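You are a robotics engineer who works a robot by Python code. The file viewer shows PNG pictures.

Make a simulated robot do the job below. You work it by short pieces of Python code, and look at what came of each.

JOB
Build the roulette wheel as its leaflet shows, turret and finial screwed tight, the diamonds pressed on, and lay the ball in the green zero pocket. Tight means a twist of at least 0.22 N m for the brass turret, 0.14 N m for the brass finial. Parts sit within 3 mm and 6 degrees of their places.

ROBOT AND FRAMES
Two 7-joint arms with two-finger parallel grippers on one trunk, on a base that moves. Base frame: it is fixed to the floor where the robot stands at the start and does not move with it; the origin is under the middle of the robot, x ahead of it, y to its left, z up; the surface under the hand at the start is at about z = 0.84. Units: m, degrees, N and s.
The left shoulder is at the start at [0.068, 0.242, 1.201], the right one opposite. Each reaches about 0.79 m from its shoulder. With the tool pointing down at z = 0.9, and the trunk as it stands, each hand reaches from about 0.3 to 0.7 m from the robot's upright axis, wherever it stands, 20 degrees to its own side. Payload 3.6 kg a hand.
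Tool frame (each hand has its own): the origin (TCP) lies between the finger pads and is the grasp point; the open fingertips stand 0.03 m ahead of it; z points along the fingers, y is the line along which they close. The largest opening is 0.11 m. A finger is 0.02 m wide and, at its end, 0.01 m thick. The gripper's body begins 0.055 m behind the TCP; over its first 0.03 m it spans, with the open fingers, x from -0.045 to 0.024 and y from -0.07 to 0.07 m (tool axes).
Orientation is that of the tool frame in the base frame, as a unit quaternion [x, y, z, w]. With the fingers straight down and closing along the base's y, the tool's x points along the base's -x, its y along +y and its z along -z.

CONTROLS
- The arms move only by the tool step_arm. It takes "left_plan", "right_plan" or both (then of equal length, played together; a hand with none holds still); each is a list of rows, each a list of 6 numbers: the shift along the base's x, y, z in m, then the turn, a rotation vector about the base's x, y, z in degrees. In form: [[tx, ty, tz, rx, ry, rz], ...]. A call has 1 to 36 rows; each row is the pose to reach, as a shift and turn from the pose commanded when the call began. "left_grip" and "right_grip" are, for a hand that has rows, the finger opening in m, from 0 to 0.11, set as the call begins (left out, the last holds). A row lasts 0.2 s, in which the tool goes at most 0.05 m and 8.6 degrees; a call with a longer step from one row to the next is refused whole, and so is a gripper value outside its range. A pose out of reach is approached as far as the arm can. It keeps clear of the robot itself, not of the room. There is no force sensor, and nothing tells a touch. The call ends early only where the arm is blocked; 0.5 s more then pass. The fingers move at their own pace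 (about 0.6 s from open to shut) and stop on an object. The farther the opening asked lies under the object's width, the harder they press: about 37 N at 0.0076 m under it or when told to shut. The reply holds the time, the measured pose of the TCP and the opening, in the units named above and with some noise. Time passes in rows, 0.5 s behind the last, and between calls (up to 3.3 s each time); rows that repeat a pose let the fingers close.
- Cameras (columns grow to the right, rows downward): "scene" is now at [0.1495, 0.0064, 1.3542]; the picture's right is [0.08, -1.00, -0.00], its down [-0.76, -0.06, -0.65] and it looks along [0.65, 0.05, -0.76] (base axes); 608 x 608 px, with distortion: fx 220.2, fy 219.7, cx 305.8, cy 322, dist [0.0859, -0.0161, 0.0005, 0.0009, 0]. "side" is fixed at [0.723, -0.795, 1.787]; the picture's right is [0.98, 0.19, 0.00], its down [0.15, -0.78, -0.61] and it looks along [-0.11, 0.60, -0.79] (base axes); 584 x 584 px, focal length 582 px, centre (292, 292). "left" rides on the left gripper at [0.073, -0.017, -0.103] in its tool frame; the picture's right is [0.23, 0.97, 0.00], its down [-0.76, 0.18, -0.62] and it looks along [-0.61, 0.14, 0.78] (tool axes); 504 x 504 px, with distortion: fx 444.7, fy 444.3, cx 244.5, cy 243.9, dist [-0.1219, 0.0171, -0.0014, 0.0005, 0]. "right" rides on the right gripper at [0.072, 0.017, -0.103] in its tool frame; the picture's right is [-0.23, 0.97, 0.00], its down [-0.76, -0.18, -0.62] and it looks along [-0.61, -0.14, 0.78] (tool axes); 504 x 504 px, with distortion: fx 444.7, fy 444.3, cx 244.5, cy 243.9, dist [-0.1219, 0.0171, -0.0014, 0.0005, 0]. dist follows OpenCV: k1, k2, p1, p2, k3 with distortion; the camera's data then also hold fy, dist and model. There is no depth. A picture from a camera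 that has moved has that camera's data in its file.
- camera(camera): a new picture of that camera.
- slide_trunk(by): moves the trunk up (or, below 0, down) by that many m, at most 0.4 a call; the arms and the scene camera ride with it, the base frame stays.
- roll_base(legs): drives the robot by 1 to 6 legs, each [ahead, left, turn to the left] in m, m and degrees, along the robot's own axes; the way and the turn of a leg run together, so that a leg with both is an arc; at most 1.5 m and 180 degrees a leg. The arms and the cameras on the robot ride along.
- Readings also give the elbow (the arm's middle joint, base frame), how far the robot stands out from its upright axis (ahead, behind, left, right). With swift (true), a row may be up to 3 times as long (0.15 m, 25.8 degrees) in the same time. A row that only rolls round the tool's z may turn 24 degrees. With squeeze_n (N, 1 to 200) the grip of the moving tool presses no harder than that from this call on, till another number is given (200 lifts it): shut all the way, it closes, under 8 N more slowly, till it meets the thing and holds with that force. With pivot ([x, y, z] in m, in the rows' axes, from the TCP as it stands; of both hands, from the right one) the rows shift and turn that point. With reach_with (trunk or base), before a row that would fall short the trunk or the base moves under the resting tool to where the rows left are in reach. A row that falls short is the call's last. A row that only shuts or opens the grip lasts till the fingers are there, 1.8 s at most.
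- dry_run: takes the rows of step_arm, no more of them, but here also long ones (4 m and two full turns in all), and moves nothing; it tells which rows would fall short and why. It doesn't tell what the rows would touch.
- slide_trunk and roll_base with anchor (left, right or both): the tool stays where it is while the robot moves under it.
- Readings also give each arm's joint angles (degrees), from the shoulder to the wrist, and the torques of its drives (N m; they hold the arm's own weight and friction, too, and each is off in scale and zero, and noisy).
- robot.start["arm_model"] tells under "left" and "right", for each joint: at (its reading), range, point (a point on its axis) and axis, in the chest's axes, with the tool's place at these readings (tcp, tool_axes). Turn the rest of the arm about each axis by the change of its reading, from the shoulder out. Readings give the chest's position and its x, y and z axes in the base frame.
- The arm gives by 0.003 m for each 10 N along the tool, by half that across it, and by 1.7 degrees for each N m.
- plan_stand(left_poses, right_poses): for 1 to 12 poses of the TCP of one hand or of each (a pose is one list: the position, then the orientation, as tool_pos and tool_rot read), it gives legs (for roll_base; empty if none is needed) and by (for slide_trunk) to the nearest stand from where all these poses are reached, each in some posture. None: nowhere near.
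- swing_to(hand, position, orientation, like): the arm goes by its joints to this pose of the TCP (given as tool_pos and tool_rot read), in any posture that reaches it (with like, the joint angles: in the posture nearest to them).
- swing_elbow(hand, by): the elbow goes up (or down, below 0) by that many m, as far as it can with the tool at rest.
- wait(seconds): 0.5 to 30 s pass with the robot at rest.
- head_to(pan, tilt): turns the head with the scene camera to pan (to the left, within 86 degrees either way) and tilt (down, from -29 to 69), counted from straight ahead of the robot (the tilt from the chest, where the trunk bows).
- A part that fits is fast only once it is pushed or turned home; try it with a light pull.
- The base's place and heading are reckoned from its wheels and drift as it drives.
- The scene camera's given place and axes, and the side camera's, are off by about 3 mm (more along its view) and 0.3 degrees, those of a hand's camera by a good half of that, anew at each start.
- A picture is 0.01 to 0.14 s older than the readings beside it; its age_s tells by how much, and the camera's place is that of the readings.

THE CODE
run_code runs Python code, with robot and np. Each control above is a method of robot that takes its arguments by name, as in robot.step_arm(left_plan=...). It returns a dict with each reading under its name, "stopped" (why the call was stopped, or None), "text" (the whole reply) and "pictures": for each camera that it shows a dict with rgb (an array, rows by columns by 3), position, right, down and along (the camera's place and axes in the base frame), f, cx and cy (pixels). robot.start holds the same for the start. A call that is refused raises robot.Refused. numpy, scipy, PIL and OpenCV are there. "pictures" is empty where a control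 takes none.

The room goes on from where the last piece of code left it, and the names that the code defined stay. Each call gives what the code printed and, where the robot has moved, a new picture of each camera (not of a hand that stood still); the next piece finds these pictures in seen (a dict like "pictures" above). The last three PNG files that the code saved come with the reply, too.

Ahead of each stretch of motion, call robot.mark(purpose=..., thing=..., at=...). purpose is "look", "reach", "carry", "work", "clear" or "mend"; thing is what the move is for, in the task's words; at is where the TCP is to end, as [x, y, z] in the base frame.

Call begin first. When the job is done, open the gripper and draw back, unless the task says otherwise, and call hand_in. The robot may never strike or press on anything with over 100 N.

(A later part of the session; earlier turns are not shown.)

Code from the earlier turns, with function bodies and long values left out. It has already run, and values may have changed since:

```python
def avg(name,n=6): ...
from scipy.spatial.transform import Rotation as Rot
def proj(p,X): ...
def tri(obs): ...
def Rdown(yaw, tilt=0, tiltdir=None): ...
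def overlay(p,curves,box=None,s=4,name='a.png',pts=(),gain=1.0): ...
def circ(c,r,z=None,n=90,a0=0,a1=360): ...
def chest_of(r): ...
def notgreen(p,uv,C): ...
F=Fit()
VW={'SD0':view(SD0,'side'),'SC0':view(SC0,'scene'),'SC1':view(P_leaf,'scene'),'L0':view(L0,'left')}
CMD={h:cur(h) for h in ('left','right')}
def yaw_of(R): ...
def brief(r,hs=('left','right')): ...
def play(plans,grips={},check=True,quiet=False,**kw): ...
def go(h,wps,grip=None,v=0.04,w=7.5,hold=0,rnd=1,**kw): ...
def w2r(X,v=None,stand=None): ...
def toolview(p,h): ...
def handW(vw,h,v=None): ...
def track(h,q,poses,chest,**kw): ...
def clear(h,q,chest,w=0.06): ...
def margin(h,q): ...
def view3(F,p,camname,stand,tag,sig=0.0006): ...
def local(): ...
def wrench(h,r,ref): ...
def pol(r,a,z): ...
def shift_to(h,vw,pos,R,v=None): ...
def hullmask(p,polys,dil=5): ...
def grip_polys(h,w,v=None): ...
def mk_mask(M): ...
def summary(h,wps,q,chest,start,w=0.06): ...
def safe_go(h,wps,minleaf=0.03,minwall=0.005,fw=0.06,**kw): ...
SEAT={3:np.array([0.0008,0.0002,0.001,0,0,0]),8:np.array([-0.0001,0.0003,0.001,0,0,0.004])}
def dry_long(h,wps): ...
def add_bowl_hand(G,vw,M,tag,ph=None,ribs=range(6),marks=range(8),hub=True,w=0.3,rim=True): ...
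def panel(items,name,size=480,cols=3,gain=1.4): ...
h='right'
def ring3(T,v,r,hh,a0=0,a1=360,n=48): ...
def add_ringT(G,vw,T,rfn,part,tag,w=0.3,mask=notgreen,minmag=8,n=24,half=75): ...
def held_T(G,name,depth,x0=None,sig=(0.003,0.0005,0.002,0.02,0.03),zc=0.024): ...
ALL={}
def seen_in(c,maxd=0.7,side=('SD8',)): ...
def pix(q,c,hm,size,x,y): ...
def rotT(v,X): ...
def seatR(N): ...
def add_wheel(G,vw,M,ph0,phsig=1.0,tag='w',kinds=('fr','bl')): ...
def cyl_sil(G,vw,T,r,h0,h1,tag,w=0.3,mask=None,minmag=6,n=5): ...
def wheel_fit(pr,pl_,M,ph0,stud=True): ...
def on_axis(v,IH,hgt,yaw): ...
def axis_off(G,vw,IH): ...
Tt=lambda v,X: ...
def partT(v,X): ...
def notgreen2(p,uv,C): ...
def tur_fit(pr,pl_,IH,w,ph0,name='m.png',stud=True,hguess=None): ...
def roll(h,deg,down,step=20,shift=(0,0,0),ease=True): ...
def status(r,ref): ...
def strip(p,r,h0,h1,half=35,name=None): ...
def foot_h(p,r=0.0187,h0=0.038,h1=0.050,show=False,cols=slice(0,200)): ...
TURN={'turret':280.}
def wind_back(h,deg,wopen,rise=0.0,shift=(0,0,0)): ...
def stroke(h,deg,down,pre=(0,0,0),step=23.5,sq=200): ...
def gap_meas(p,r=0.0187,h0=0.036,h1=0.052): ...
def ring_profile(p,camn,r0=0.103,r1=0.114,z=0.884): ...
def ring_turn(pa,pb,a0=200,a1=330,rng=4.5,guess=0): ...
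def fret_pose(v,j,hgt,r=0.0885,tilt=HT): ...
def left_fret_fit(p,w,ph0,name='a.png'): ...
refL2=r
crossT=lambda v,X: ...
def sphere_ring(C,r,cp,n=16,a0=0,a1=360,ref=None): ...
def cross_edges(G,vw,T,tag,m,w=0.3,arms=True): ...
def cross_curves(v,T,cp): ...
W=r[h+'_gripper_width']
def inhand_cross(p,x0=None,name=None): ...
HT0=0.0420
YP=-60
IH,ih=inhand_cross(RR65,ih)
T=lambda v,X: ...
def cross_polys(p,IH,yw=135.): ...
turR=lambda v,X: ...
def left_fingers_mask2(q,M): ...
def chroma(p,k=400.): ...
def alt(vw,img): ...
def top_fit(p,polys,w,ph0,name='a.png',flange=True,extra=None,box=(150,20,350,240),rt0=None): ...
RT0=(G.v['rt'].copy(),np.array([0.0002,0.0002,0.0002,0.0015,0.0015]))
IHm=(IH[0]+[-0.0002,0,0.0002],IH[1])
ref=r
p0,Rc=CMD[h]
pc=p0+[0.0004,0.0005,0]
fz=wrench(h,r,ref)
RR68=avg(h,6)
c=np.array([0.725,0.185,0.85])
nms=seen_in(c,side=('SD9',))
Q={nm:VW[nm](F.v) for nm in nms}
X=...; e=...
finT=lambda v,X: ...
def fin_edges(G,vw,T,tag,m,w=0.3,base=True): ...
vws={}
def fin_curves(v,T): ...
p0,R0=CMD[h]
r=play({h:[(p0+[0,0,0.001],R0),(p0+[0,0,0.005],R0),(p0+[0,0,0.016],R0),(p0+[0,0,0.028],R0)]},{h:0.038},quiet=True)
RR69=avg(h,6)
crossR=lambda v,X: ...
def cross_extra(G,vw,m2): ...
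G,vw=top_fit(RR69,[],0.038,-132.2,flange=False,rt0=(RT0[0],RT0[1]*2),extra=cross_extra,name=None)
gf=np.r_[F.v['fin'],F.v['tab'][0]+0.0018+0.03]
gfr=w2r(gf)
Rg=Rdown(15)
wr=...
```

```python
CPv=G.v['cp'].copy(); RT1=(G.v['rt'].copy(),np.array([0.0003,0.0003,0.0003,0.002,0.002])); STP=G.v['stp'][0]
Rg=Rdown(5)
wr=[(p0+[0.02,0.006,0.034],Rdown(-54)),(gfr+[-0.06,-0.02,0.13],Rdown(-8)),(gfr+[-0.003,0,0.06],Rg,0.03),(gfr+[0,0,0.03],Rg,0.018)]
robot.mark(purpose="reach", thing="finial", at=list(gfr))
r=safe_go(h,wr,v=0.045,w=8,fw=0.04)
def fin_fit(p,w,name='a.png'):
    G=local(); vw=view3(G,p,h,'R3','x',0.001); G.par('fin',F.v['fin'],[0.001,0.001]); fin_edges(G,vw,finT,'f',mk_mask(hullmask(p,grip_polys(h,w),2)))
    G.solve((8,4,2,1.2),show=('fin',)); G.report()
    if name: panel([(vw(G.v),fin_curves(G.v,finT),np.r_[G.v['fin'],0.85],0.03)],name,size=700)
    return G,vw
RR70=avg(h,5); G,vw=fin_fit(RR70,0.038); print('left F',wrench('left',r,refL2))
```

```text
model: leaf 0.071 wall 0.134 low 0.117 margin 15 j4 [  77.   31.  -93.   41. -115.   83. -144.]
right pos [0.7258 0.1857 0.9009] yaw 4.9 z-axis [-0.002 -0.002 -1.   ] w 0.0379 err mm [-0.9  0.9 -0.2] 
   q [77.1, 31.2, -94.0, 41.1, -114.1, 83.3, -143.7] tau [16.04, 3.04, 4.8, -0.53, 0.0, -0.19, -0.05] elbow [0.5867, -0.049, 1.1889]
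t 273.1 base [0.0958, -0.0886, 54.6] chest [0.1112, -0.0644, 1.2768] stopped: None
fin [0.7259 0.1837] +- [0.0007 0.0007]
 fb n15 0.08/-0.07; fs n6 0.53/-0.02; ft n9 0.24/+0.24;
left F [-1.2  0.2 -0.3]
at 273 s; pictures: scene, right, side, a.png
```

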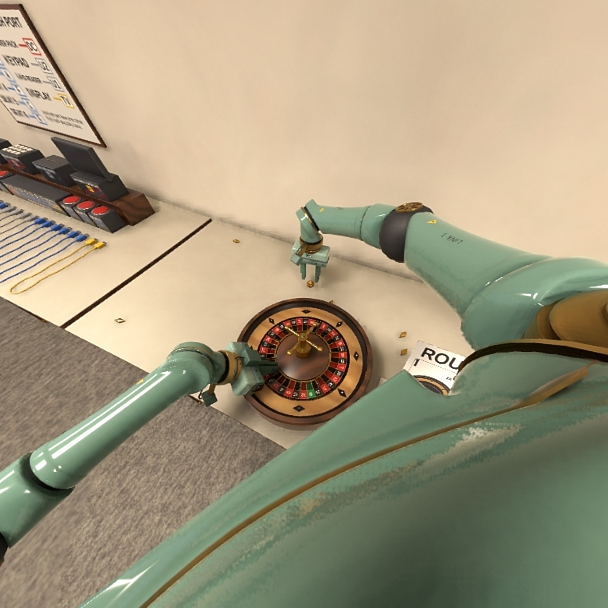

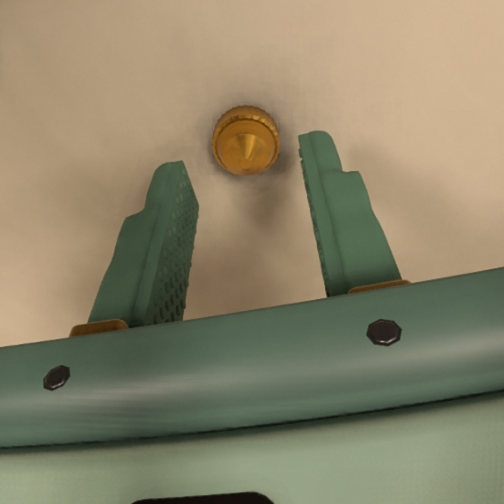

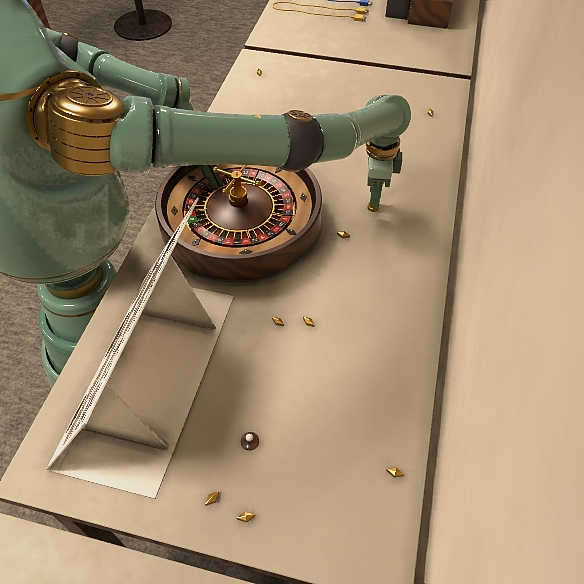

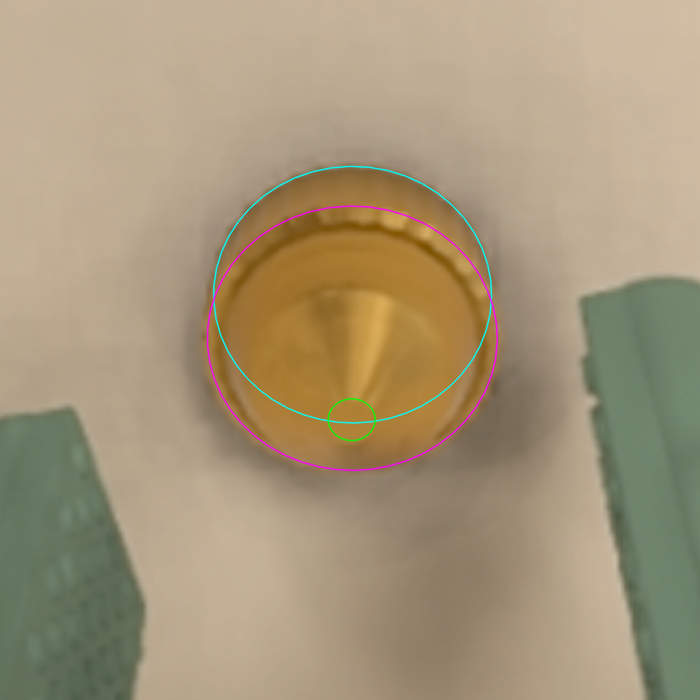

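```python
F.v['fin']=G.v['fin'].copy(); gf=np.r_[F.v['fin'],F.v['tab'][0]+0.0016+0.03]
pc,Rc=shift_to(h,vw,gf,Rg,G.v)
r=safe_go(h,[(pc+[0,0,0.013],Rc,0.012),(pc,None,0.008)],quiet=True)
RR71=avg(h,5); G,vw=fin_fit(RR71,0.038,None); gf=np.r_[G.v['fin'],gf[2]]
t_,R_=handW(vw,h,G.v); miss=R_.inv().apply(gf-t_); print('miss',miss*1e3); assert np.abs(miss).max()<0.003
pc,Rc=shift_to(h,vw,gf,Rg,G.v)
ps=[(pc,Rc)]*3
if np.abs(miss[[0,2]]).max()>0.0007: play({h:[(pc,Rc)]},quiet=True); ps=ps[:2]
r=play({h:ps},{h:0.0},squeeze_n=200); W=r[h+'_gripper_width']
def inhand_fin(p,w,x0=None,name=None,zs=0.0006,z0=0.0):
    G=local(); tv=toolview(p,'right'); T,pose=held_T(G,'ih',0.0316+z0,x0,zc=0.026,sig=(0.002,0.001,zs,0.008,0.008)); fin_edges(G,tv,T,'ih',mk_mask(hullmask(p,grip_polys('right',w),1)))
    G.solve((5,2.5,1.2),show=False); print('in hand mm',(G.v['ih'][:3]*1e3).round(2),'deg',np.degrees(G.v['ih'][3:]).round(2),'sd',(G.sd['ih'][:3]*1e3).round(2)); G.report()
    if name: panel([(tv(G.v),fin_curves(G.v,T),np.array([0,0,0.022]),0.025)],name,size=700)
    return pose(G.v),G.v['ih'].copy()
RR72=avg(h,5); IH,ih=inhand_fin(RR72,W); print('tips over table by kinematics',np.array(r['right_tool_pos'])[2]-0.03-F.v['tab'][0])
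robot.mark(purpose="carry", thing="finial", at=list(w2r(np.r_[F.v['B'],1.008])))
r=go(h,[(pc+[0,0,0.008],None,0.005),(pc+[-0.002,0,0.03],None,0.010),(pc+[-0.02,-0.008,0.08],Rdown(15),0.016)]); assert r[h+'_gripper_width']>0.02
RR73=avg(h,5); IH,ih=inhand_fin(RR73,W,ih,'a.png')
```

```text
model: leaf 0.062 wall 0.134 low 0.088 margin 25 j7 [  74.   28.  -93.   34. -113.   80. -147.]
fin [0.7259 0.184 ] +- [0.0007 0.0007]
 fb n14 0.21/-0.08; fs n7 0.36/+0.26; ft n8 0.30/+0.30;
miss [-0.4232 -0.3001  1.4969]
right pos [0.7272 0.1856 0.8703] yaw 4.9 z-axis [-0.006  0.004 -1.   ] w 0.0244 err mm [-0.2  1.2 -0.4] 
   q [73.6, 27.1, -92.7, 32.3, -112.1, 80.0, -147.5] tau [17.28, 2.48, 4.28, -0.43, -0.03, -0.08, -0.07] elbow [0.5713, -0.0332, 1.1697]
t 275.7 base [0.0958, -0.0886, 54.6] chest [0.1114, -0.0644, 1.2767] stopped: None
in hand mm [ 0.34 -0.16  0.  ] deg [ 0.02 -0.01] sd [0.32 0.27 0.59]
 ihb n12 0.09/-0.05; iht n8 0.24/+0.24;
tips over table by kinematics 0.0009565175549015592
right pos [0.7066 0.1764 0.9505] yaw 15.2 z-axis [-0.001 -0.004 -1.   ] w 0.0244 err mm [-0.8  0.  -0.2] 
   q [83.6, 39.5, -97.1, 59.9, -116.1, 87.9, -145.1] tau [16.62, 2.73, 6.34, 0.03, -0.18, -0.09, 0.01] elbow [0.6105, -0.0811, 1.2216]
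t 278.0 base [0.0958, -0.0886, 54.6] chest [0.1113, -0.0641, 1.2767] stopped: None
in hand mm [ 0.3  -0.15  0.01] deg [ 0.   -0.02] sd [0.31 0.28 0.59]
 ihb n12 0.09/-0.09; iht n8 0.24/+0.24;
at 278 s; pictures: scene, right, side, a.png
```

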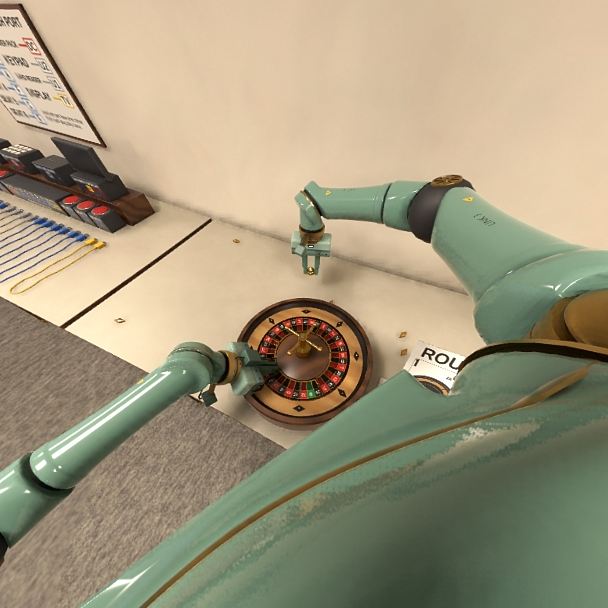

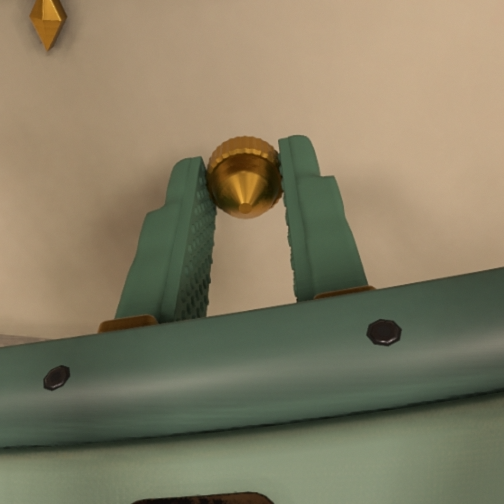

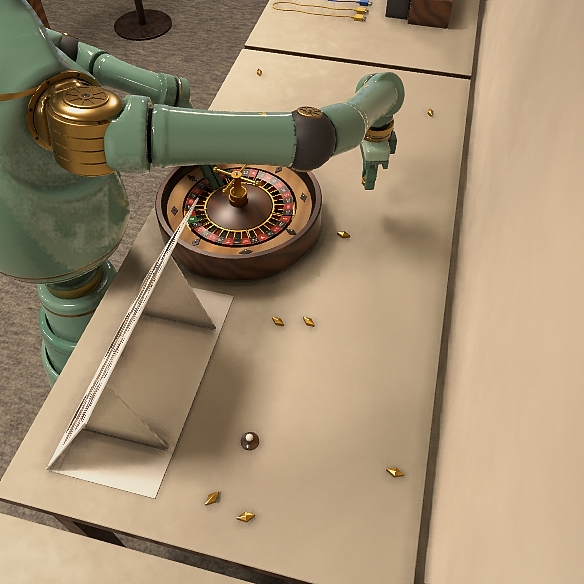

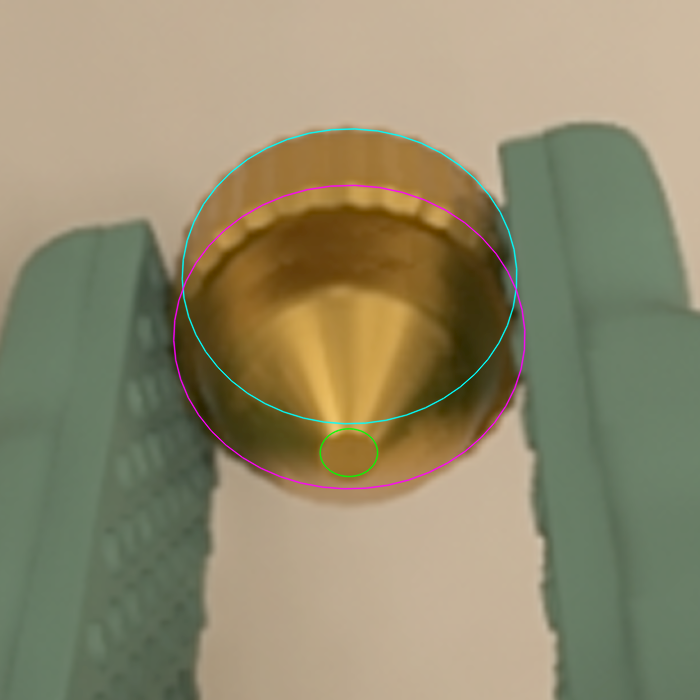

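```python
IH=(IH[0]+[0.00013,0,-0.0003],IH[1]); Y0=95
vv={k:x.copy() for k,x in F.v.items()}; vv['rt']=RT1[0]
tt,Rt=on_axis(vv,IH,STP,Y0); hov=w2r(tt)+[0,0,0.007]
wr=[((0.62,0.15,1.015),Rdown(45)),(hov+[0.03,0.01,0.012],Rdown(Y0-5)),(hov,Rt,0.01)]
r=safe_go(h,wr,v=0.032,w=7.5,fw=0.03); assert r[h+'_gripper_width']>0.02
RR74=avg(h,6); inhand_fin(RR74,W,ih)
def fin_polys(p,IH):
    tvv=toolview(p,'right')(F.v); T=lambda X:IH[0]+IH[1].apply(X)
    return [proj(tvv,T(np.r_[circ([0,0,0],0.0127,0,n=20),circ([0,0,0],0.0127,0.013,n=20),circ([0,0,0],0.002,0.023,n=8)]))]
def cross_world_polys(q,v):
    P=[proj(q,crossR(v,np.r_[circ([0,0,0],0.011,0,n=20),circ([0,0,0],0.011,0.0115,n=20)]))]
    for k in range(4):
        E=crossR(v,np.array([pol(0,0,0.0057),pol(0.05,90*k,0.0057)])); P.append(proj(q,np.r_[sphere_ring(E[0],0.003,q['position']),sphere_ring(E[1],0.003,q['position'])])); P.append(proj(q,sphere_ring(E[1],0.0062,q['position'])))
    return P
def multi_top(pics,ph0,cyaw,name='a.png'):
    """pics: (picture, held polys, width); the last one is the present view"""
    G=local(); G.par('ht',[HT0],[0.0004]); G.par('co',[0,0],[0.0005,0.0005]); G.par('cp',[0,0,0.0917,0,0,cyaw],[0.0003,0.0003,0.0008,0.01,0.01,3.]); G.par('stp',[0.1087],[0.001]); vws=[]
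    G.par('rt',RT1[0].copy(),[0.0005,0.0005,0.0005,0.006,0.006]); G.par('phx',[ph0],[0.5])
    for n,s0 in SEAT.items(): G.par('s%d'%n,s0,[0.0005,0.0005,0.0004,0.003,0.003,0.005])
    Ms=[]
    for i,(p,polys,w) in enumerate(pics):
        vw=view3(G,p,'right','R3','x%d'%i,0.0015); vws.append(vw); q=vw(G.v); base=grip_polys('right',w)+polys; cw=cross_world_polys(q,G.v)
        M=left_fingers_mask2(q,hullmask(p,base+cw,4)); Ms.append((base,M))
        add_wheel(G,vw,np.maximum(M,hullmask(p,[proj(q,np.r_[circ(G.v['B'],0.022,0.9),circ(G.v['B'],0.013,0.965)])],2)),ph0,tag='w%d_'%i); add_bowl_hand(G,vw,M,'b%d'%i,None,hub=False)
    G.solve((5,2.5,1.2),show=False); cT=lambda v,X:rotT(v,X+np.r_[v['co'],0])
    for i,((p,polys,w),vw,(base,M)) in enumerate(zip(pics,vws,Ms)):
        m=mk_mask(M); m2=mk_mask(hullmask(p,base,2))
        add_ringT(G,vw,cT,lambda v:(v['cn'][2],v['cn'][5]),'near','col%d'%i,0.3,m,n=14,minmag=5,half=65)
        add_ringT(G,vw,turR,lambda v:(v['tr'][0],v['tr'][1]+0.0008),'near','foot%d'%i,0.25,m,n=16,minmag=8,half=75)
        cross_edges(G,vw,crossR,'cr%d'%i,m2)
        if not polys: add_ringT(G,alt(vw,chroma(p)),rotT,lambda v:(0.0026,v['stp'][0]),'far','stop',0.4,None,n=8,minmag=8,half=70); cyl_sil(G,alt(vw,chroma(p)),rotT,0.003,0.105,0.108,'ss',w=0.5,minmag=8,n=3)
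    G.solve((3,1.5,1.2),show=('rt','phx','cp','stp')); G.report('cr'); G.report('s'); v=G.v; q=vws[-1](v)
    if name: overlay(q,cross_curves(v,crossR,q['position'])+[ring3(rotT,v,0.0026,v['stp'][0])],(80,0,400,260),4,name,gain=1.5)
    return G,vws[-1]
G,vw=multi_top([(RR69,[],0.038),(RR74,fin_polys(RR74,IH),W)],-132.1,75.4); f=axis_off(G,vw,IH)
```

```text
model: leaf 0.087 wall 0.159 low 0.172 margin 5 j7 [  96.   48. -106.  130. -127.   93. -165.]
right pos [0.436  0.0915 1.0185] yaw 94.9 z-axis [-0.     0.006 -1.   ] w 0.0244 err mm [-1.9  1.1  0.2] 
   q [94.7, 47.5, -104.5, 129.5, -127.6, 94.1, -165.5] tau [11.72, 0.28, 6.68, 0.69, -0.02, -0.06, -0.04] elbow [0.6258, -0.1202, 1.2697]
t 281.5 base [0.0958, -0.0886, 54.6] chest [0.1111, -0.0644, 1.2773] stopped: None
in hand mm [ 0.49 -0.12  0.01] deg [-0.02 -0.  ] sd [0.32 0.28 0.59]
 ihb n9 0.15/-0.04; iht n12 0.24/+0.02;
cp [ 0.      0.      0.0921  0.0016  0.0006 75.5398] +- [0.0002 0.0002 0.0004 0.0086 0.007  0.179 ]
stp [0.1091] +- [0.0006]
rt [-0.0008  0.0001  0.0003  0.0042  0.002 ] +- [0.0003 0.0002 0.0004 0.0031 0.0027]
phx [-132.0667] +- [0.134]
 cr0t n13 0.26/-0.21; cr0h n6 0.73/+0.19; cr0b n16 0.33/+0.27; cr0a n20 0.29/+0.04; cr1t n3 0.62/+0.62; cr1b n25 0.59/+0.22; cr1a n9 0.31/-0.06;
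 stop n9 0.29/+0.13; ss n6 0.31/-0.04;
foot on rotor axis mm [ -0.2    1.12 115.95] lean to it [-0.07 -0.08]
at 282 s; pictures: scene, right, side, a.png
```

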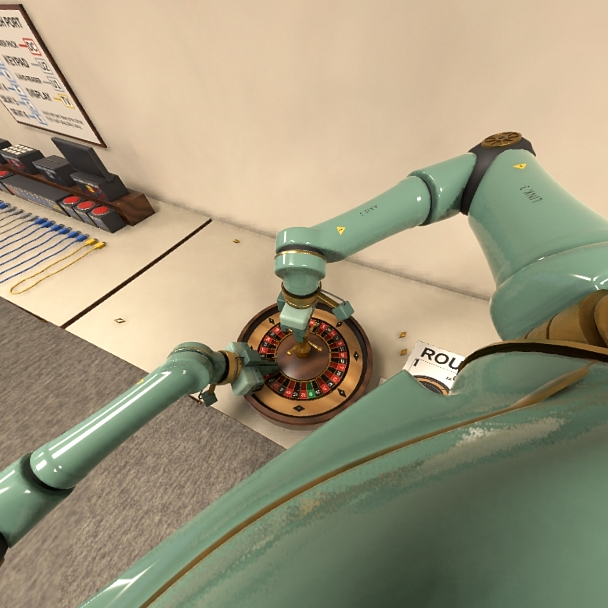

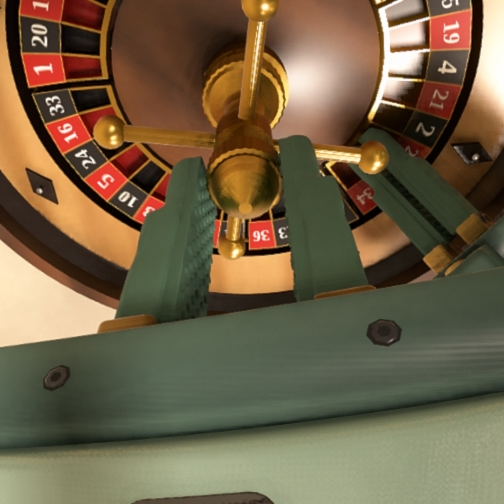

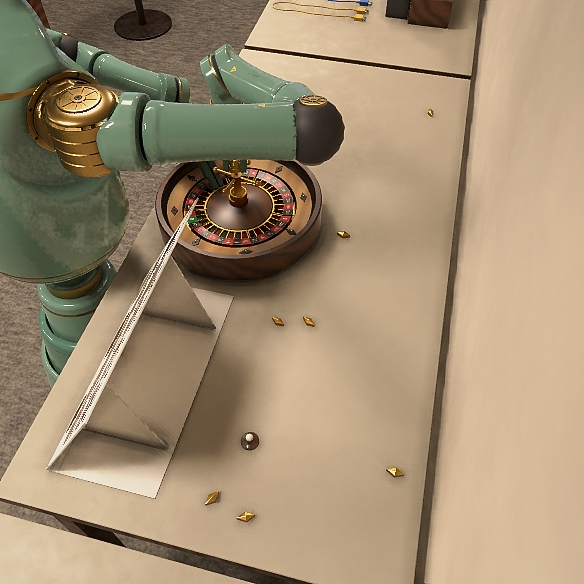

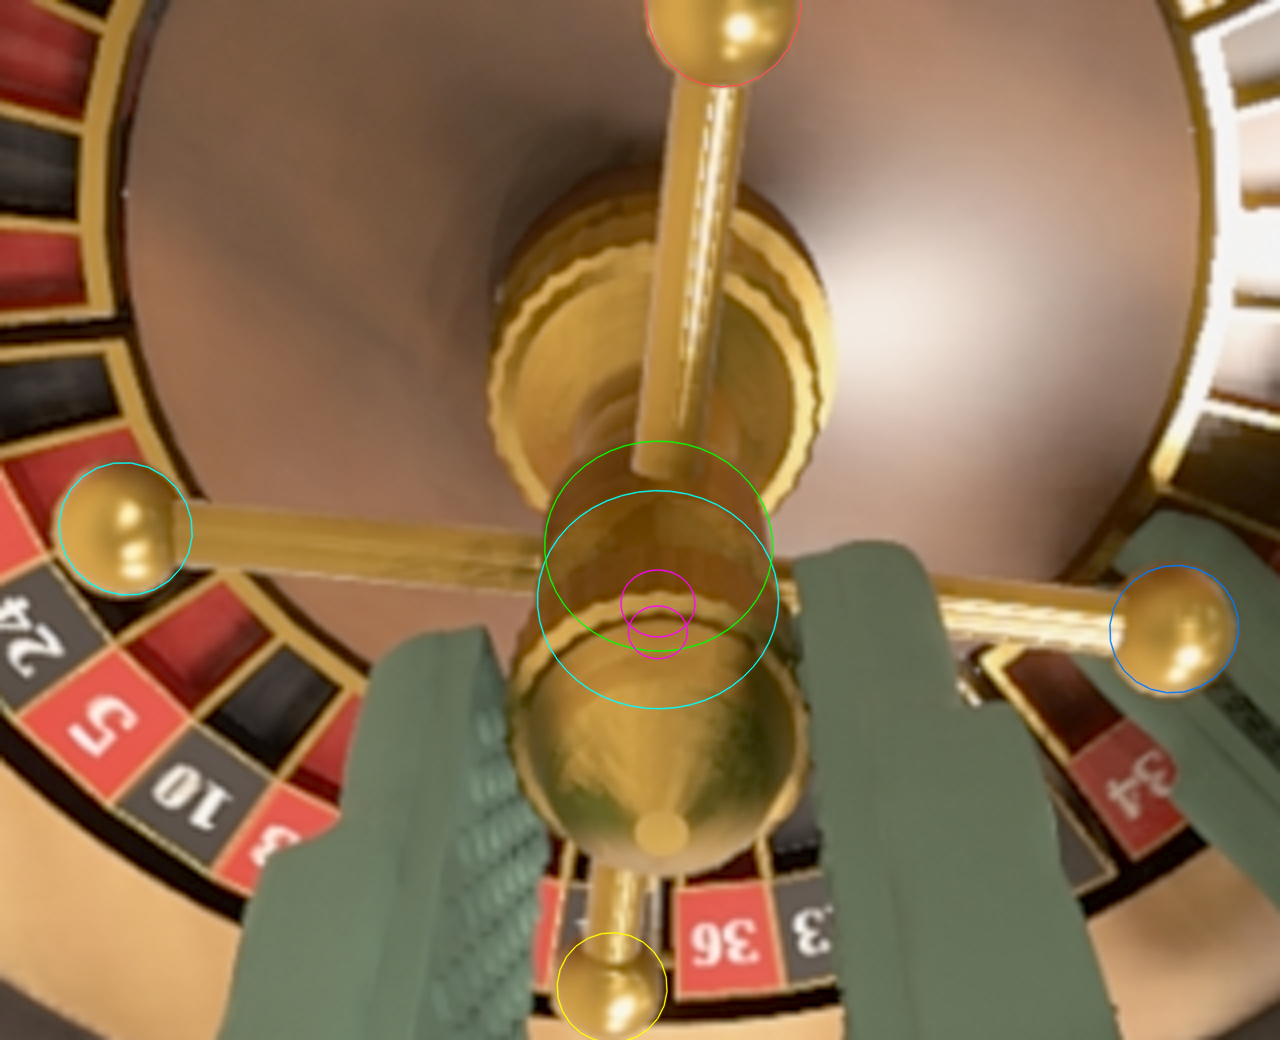

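```python
RT1=(G.v['rt'].copy(),RT1[1])
pc,Rc=shift_to(h,vw,*on_axis(G.v,IH,0.1105,Y0),G.v)
r=go(h,[(pc+[0,0,0.003],Rc,0.002),(pc,None,0.002)]); ref=r
RR75=avg(h,6); G,vw=multi_top([(RR69,[],0.038),(RR75,fin_polys(RR75,IH),W)],-132.1,75.5,name=None); f=axis_off(G,vw,IH)
```

```text
right pos [0.4383 0.0903 1.0136] yaw 95.5 z-axis [-0.002  0.004 -1.   ] w 0.0244 err mm [0.1 1.  0.7] 
   q [94.1, 47.6, -105.1, 129.3, -128.3, 93.4, -165.9] tau [10.8, 0.5, 6.8, 0.81, -0.17, -0.16, 0.02] elbow [0.6251, -0.1222, 1.2659]
t 282.8 base [0.0958, -0.0886, 54.6] chest [0.1112, -0.0645, 1.2773] stopped: None
cp [ 0.     -0.      0.0918  0.0005  0.0002 75.5168] +- [0.0002 0.0002 0.0004 0.0086 0.0069 0.1672]
stp [0.109] +- [0.0006]
rt [-0.0008  0.0001  0.0004  0.0048  0.0021] +- [0.0003 0.0003 0.0004 0.0032 0.0027]
phx [-132.0472] +- [0.1342]
 cr0t n14 0.26/-0.20; cr0h n6 0.73/+0.23; cr0b n17 0.36/+0.33; cr0a n20 0.30/+0.01; cr1b n26 0.40/+0.19; cr1a n13 0.45/-0.19;
 stop n9 0.23/+0.08; ss n6 0.31/-0.08;
foot on rotor axis mm [  0.75   0.09 109.73] lean to it [-0.11 -0.15]
at 283 s; pictures: scene, right, side
```

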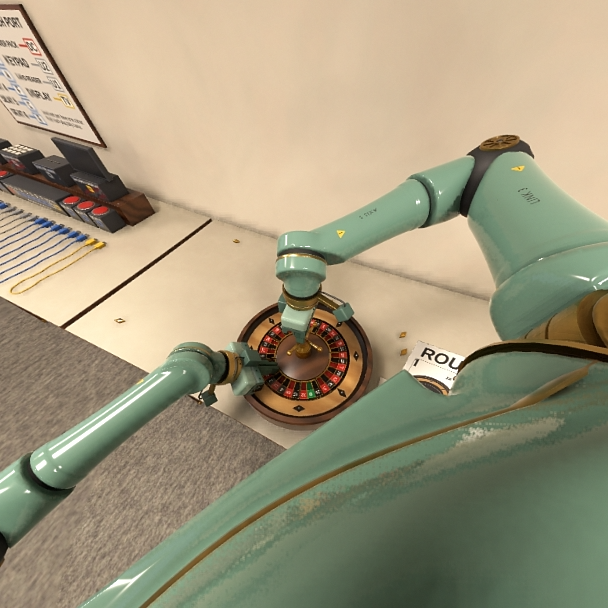

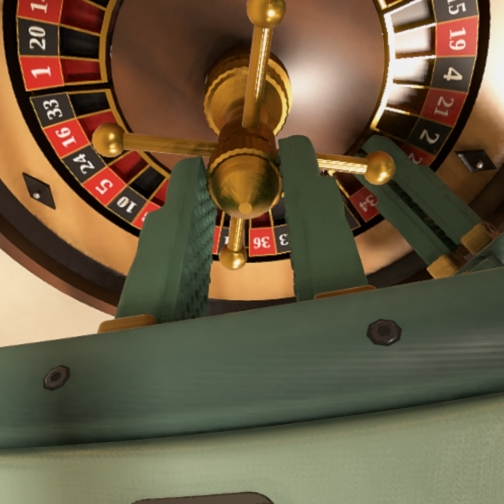

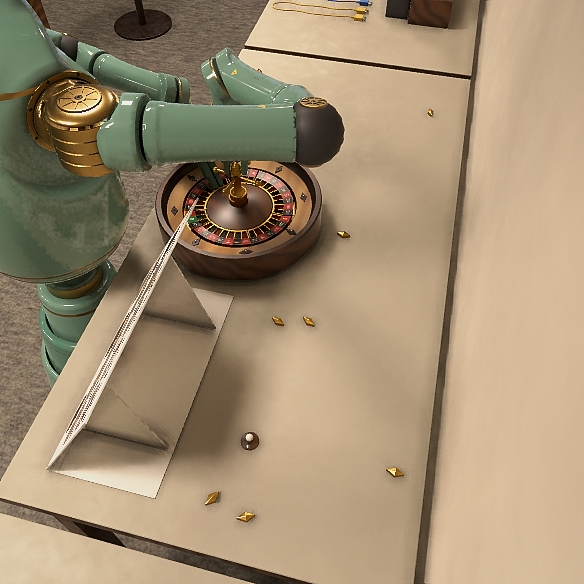

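```python
p0,Rc=CMD[h]; pc=p0-[0.0006,0.0,0]
r=play({h:[(pc-[0,0,d],Rc) for d in (0.0004,0.0018,0.0032)]}); fz=wrench(h,r,ref); print('force',fz)
RR76=avg(h,6); G,vw=multi_top([(RR69,[],0.038),(RR76,fin_polys(RR76,IH),W)],-132.1,75.5,name=None); f=axis_off(G,vw,IH)
```

```text
right pos [0.438 0.091 1.011] yaw 95.5 z-axis [-0.002  0.004 -1.   ] w 0.0244 err mm [0.4 1.7 1.3] 
   q [93.7, 47.6, -105.2, 129.1, -128.4, 93.0, -165.9] tau [10.15, 1.72, 5.52, 1.13, -0.09, 0.09, 0.03] elbow [0.6247, -0.1203, 1.2634]
t 283.7 base [0.0958, -0.0885, 54.6] chest [0.1109, -0.0643, 1.2773] stopped: None
force [-1.1  1.8  2.2]
cp [ 0.      0.      0.092   0.0018 -0.0003 75.631 ] +- [0.0002 0.0002 0.0004 0.0087 0.007  0.1721]
stp [0.109] +- [0.0006]
rt [-0.0008  0.0001  0.0004  0.0045  0.0019] +- [0.0003 0.0003 0.0004 0.0032 0.0026]
phx [-132.0401] +- [0.1332]
 cr0t n13 0.25/-0.22; cr0h n6 0.74/+0.20; cr0b n17 0.32/+0.23; cr0a n20 0.35/+0.12; cr1b n20 0.37/+0.16; cr1a n9 0.16/-0.08;
 stop n9 0.25/+0.09; ss n6 0.30/-0.07;
foot on rotor axis mm [  0.43   0.56 107.35] lean to it [-0.   -0.05]
at 284 s; pictures: scene, side
```

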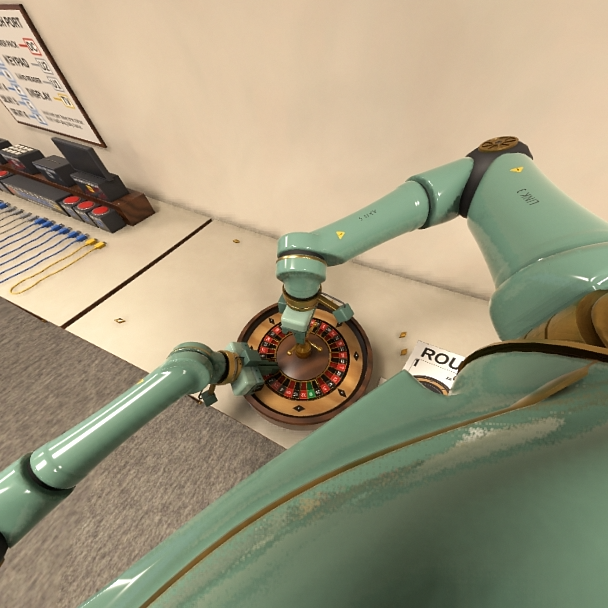

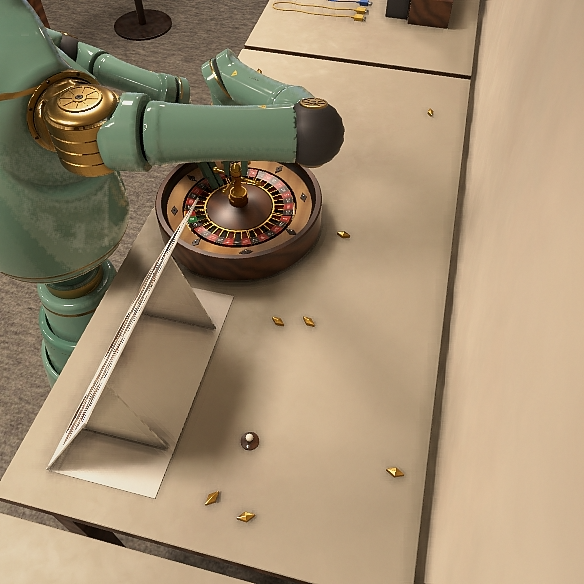

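```python
robot.mark(purpose="work", thing="finial", at=list(CMD[h][0]-[0,0,0.004]))
p0,Rc=CMD[h]; pc=p0-[0.0002,0.0002,0.0011]
r=play({h:[(pc,Rc)]*2,'left':[CMD['left']]*2},{'left':0.0}); fz=wrench(h,r,ref); print('force',fz,'left',wrench('left',r,refL2))
RR77=avg(h,6); G,vw=multi_top([(RR69,[],0.038),(RR77,fin_polys(RR77,IH),W)],-132.1,75.5,name=None); f=axis_off(G,vw,IH); inhand_fin(RR77,W,ih)
q=np.array(r['right_joint angles']); ch=chest_of(r); ps=roll(h,325,0.0009,step=10,ease=False); o=track(h,q,ps,ch)
for k in range(2,len(ps),5): print(round(yaw_of(ps[k][1])),o[k][0].round(0),'leaf %.3f %s'%clear(h,o[k][0],ch,0.04)[:2],'marg %.0f j%d'%margin(h,o[k][0]))
```

```text
right pos [0.4378 0.0908 1.011 ] yaw 95.4 z-axis [-0.002  0.007 -1.   ] w 0.0244 err mm [0.4 1.7 2.4] 
   q [93.7, 47.6, -105.2, 129.2, -128.6, 93.1, -165.7] tau [9.59, 1.5, 4.87, 1.54, 0.28, 0.26, 0.0] elbow [0.6247, -0.1203, 1.2634]
left pos [0.3582 0.1548 0.9081] yaw -39.3 z-axis [ 0.517 -0.425 -0.743] w 0.0001 err mm [0.  0.8 0.9] 
   q [49.0, 20.3, -78.6, 100.0, 79.9, -60.4, -8.5] tau [10.28, -2.29, 6.42, 3.83, 0.2, 0.57, -0.06] elbow [-0.0171, 0.3133, 1.0649]
t 284.2 base [0.0958, -0.0886, 54.6] chest [0.1111, -0.0642, 1.2773] stopped: None
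force [-0.1  3.3  3. ] left [-1.4  0.2 -0.9]
cp [ 0.     -0.      0.0918  0.0014 -0.0012 75.5641] +- [0.0002 0.0002 0.0004 0.0083 0.007  0.1662]
stp [0.1089] +- [0.0006]
rt [-0.0009  0.0001  0.0005  0.0052  0.003 ] +- [0.0003 0.0003 0.0004 0.0032 0.0027]
phx [-132.0874] +- [0.1334]
 cr0t n14 0.24/-0.19; cr0h n6 0.73/+0.24; cr0b n16 0.37/+0.27; cr0a n20 0.35/+0.10; cr1b n26 0.42/+0.28; cr1a n11 0.25/-0.18;
 stop n9 0.29/+0.10; ss n6 0.39/+0.03;
foot on rotor axis mm [  0.27   0.43 107.33] lean to it [-0.14 -0.09]
in hand mm [ 0.41 -0.21  0.01] deg [-0.   -0.01] sd [0.35 0.41 0.59]
 ihb n5 0.20/-0.15; iht n11 0.22/+0.02;
66 [  89.   48. -101.  129. -132.   97. -138.] leaf 0.104 upper marg 15 j4
16 [  82.   49.  -93.  129. -136.  104.  -93.] leaf 0.094 upper marg 15 j4
-33 [  74.   49.  -84.  129. -142.  111.  -49.] leaf 0.082 upper marg 15 j4
-82 [  66.   48.  -75.  129. -149.  119.   -6.] leaf 0.068 upper marg 15 j4
-131 [  58.   46.  -66.  129. -157.  128.   36.] leaf 0.053 upper marg 7 j5
179 [  53.   44.  -60.  129. -164.  135.   79.] leaf 0.043 upper marg 0 j5
130 [  53.   44.  -60.  129. -164.  135.  128.] leaf 0.042 upper marg 0 j5
at 284 s; pictures: scene, side
```

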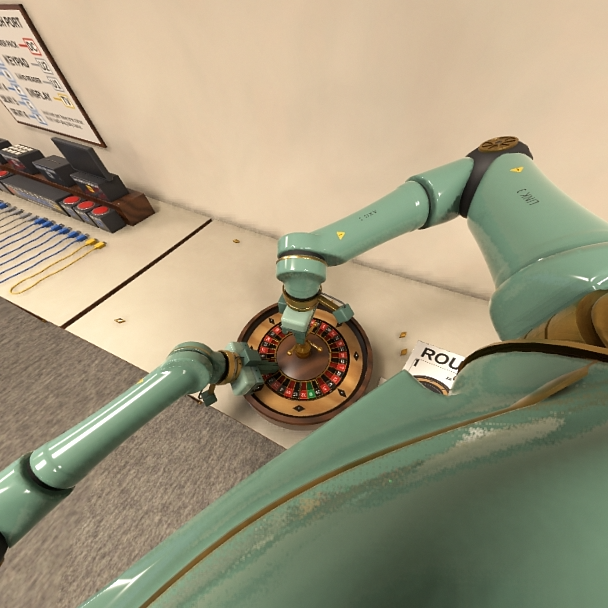

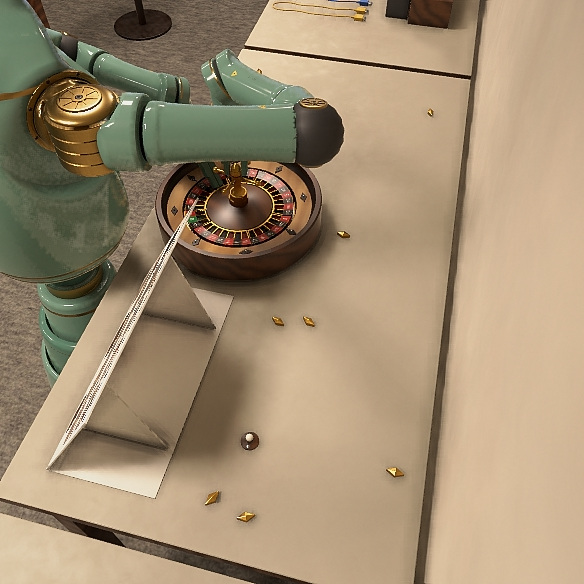

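```python
TURN['finial']=0
r=play({h:roll(h,165,0.0005,step=21,shift=(0,0.0003,0))}); TURN['finial']+=165; status(r,ref); print('left',wrench('left',r,refL2))
RR78=avg(h,6); G,vw=multi_top([(RR69,[],0.038),(RR78,fin_polys(RR78,IH),W)],-132.1,75.5); f=axis_off(G,vw,IH); inhand_fin(RR78,W,ih);
```

```text
right pos [0.4373 0.0896 1.0094] yaw -69.8 z-axis [ 0.003  0.    -1.   ] w 0.0244 err mm [-0.1  0.2  1.3] 
   q [69.3, 47.8, -77.9, 129.1, -146.5, 116.9, -16.0] tau [9.87, 0.93, 5.34, 1.88, 0.0, -0.5, 0.04] elbow [0.6152, -0.139, 1.1827]
t 286.5 base [0.0958, -0.0886, 54.5] chest [0.1099, -0.0639, 1.2781] stopped: None
F [ 2.1 -0.8  3.9] j7 tau 0.04 left F [-1.   1.   0.2] elbow [0.6152, -0.139, 1.1827] leaf 0.073
left [-1.   0.5 -1.4]
cp [-0.0001 -0.0001  0.0919  0.0004  0.     75.3279] +- [0.0002 0.0002 0.0006 0.0091 0.0091 0.2488]
stp [0.1091] +- [0.0006]
rt [-0.0009  0.0001  0.0005  0.0042  0.0013] +- [0.0003 0.0003 0.0004 0.0034 0.003 ]
phx [-132.1887] +- [0.1432]
 cr0t n14 0.10/-0.03; cr0h n4 0.53/+0.36; cr0b n18 0.36/+0.26; cr0a n22 0.28/-0.04; cr1b n7 0.49/-0.42; cr1a n5 0.65/+0.65;
 stop n9 0.19/+0.06; ss n6 0.29/-0.17;
foot on rotor axis mm [  0.09   0.07 106.9 ] lean to it [-0.21  0.28]
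in hand mm [ 0.5  -0.12  0.01] deg [0.01 0.02] sd [0.34 0.29 0.59]
 ihb n8 0.34/+0.03; iht n11 0.18/-0.18;
at 286 s; pictures: scene, right, side, a.png
```

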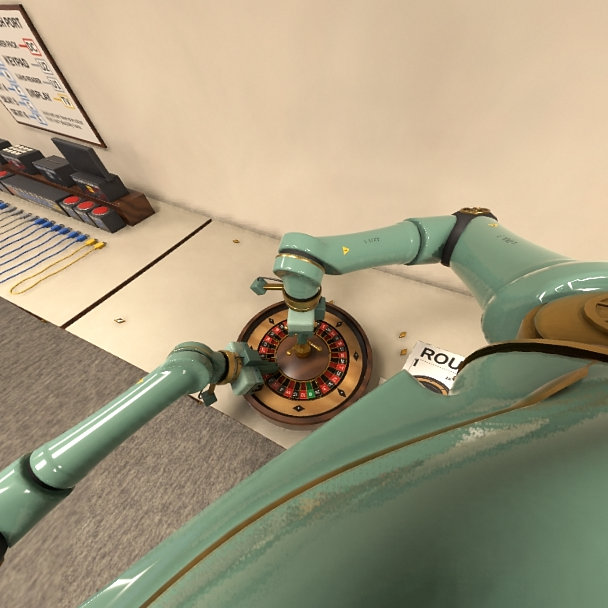

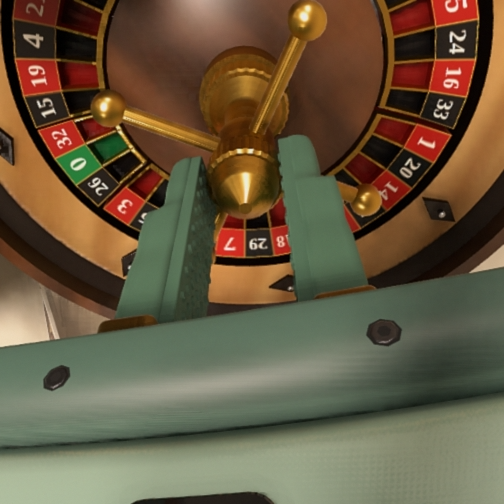

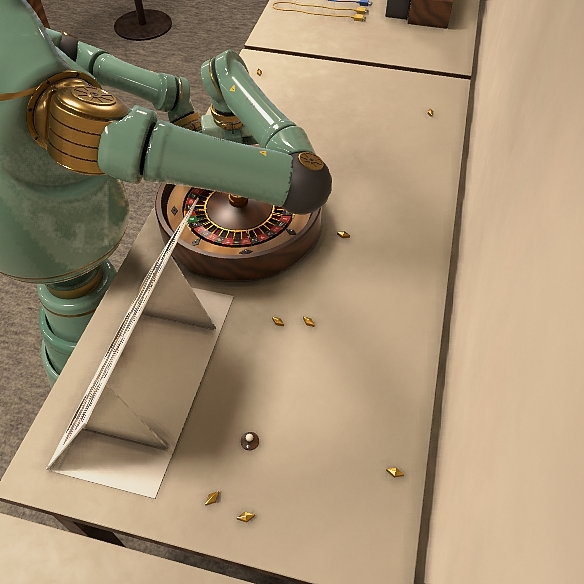

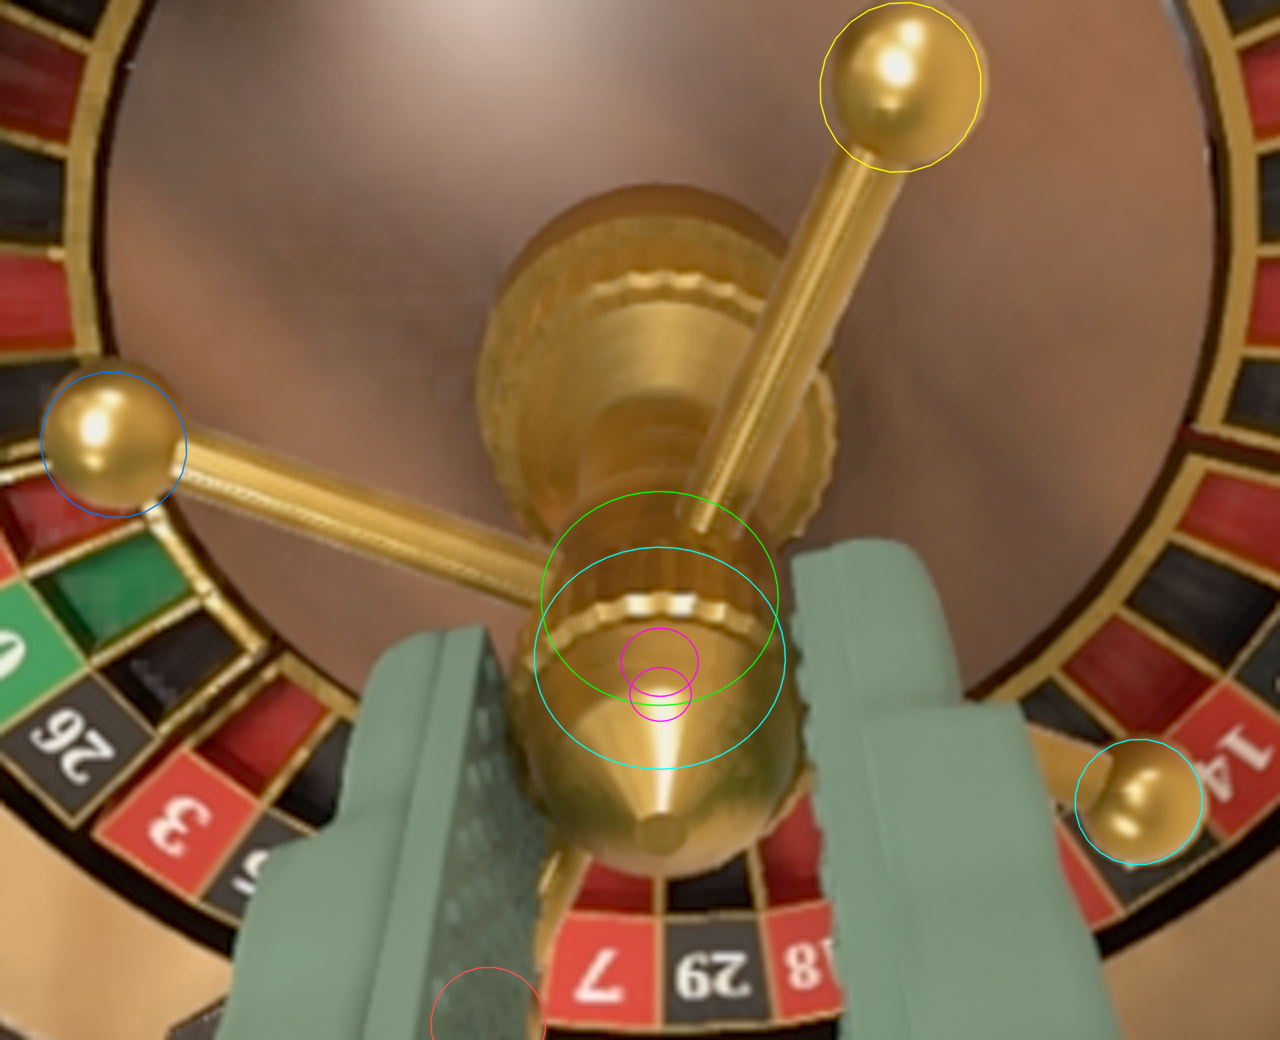

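```python
import inspect
robot.mark(purpose='work',thing='finial',at=[0.437,0.090,1.008])
r=play({h:roll(h,158,0.0003,step=23.5)},quiet=True); TURN['finial']+=158
brief(r,['right']); print('left',wrench('left',r,refL2), r['left_tool_pos'],r['left_gripper_width'])
p=avg(h,4); RR79=p
G,vw=multi_top([(RR69,[],0.038),(p,fin_polys(p,IH),W)],-132.1,75.5); print(axis_off(G,vw,IH))
```

```text
right pos [0.4375 0.091  1.0104] yaw 132.5 z-axis [ 0.002  0.004 -1.   ] w 0.0244 err mm [0.2 1.6 2.6] 
   q [63.9, 46.8, -71.9, 129.1, -151.7, 122.4, 137.5] tau [8.56, 2.21, 5.22, 1.9, 0.27, 0.17, 0.0] elbow [0.6098, -0.1436, 1.1637]
t 288.5 base [0.0958, -0.0886, 54.6] chest [0.1095, -0.0636, 1.2786] stopped: None
left [-1.2  0.  -1. ] [0.3582, 0.1545, 0.9083] 0.0001
cp [-0.0001 -0.0001  0.0919  0.0003 -0.001  75.4234] +- [0.0002 0.0002 0.0004 0.0087 0.0082 0.1917]
stp [0.109] +- [0.0006]
rt [-0.0009  0.0001  0.0005  0.0037  0.0035] +- [0.0002 0.0002 0.0004 0.0031 0.0026]
phx [-132.2074] +- [0.1332]
 cr0t n14 0.17/-0.14; cr0h n6 0.66/+0.29; cr0b n16 0.34/+0.34; cr0a n21 0.22/+0.08; cr1b n12 0.48/+0.23; cr1a n13 0.29/-0.14;
 stop n9 0.38/+0.24; ss n6 0.44/+0.23;
foot on rotor axis mm [ -0.29   0.7  106.22] lean to it [-0.26 -0.11]
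[-0.0003  0.0007  0.1062]
at 288 s; pictures: scene, right, side, a.png
```

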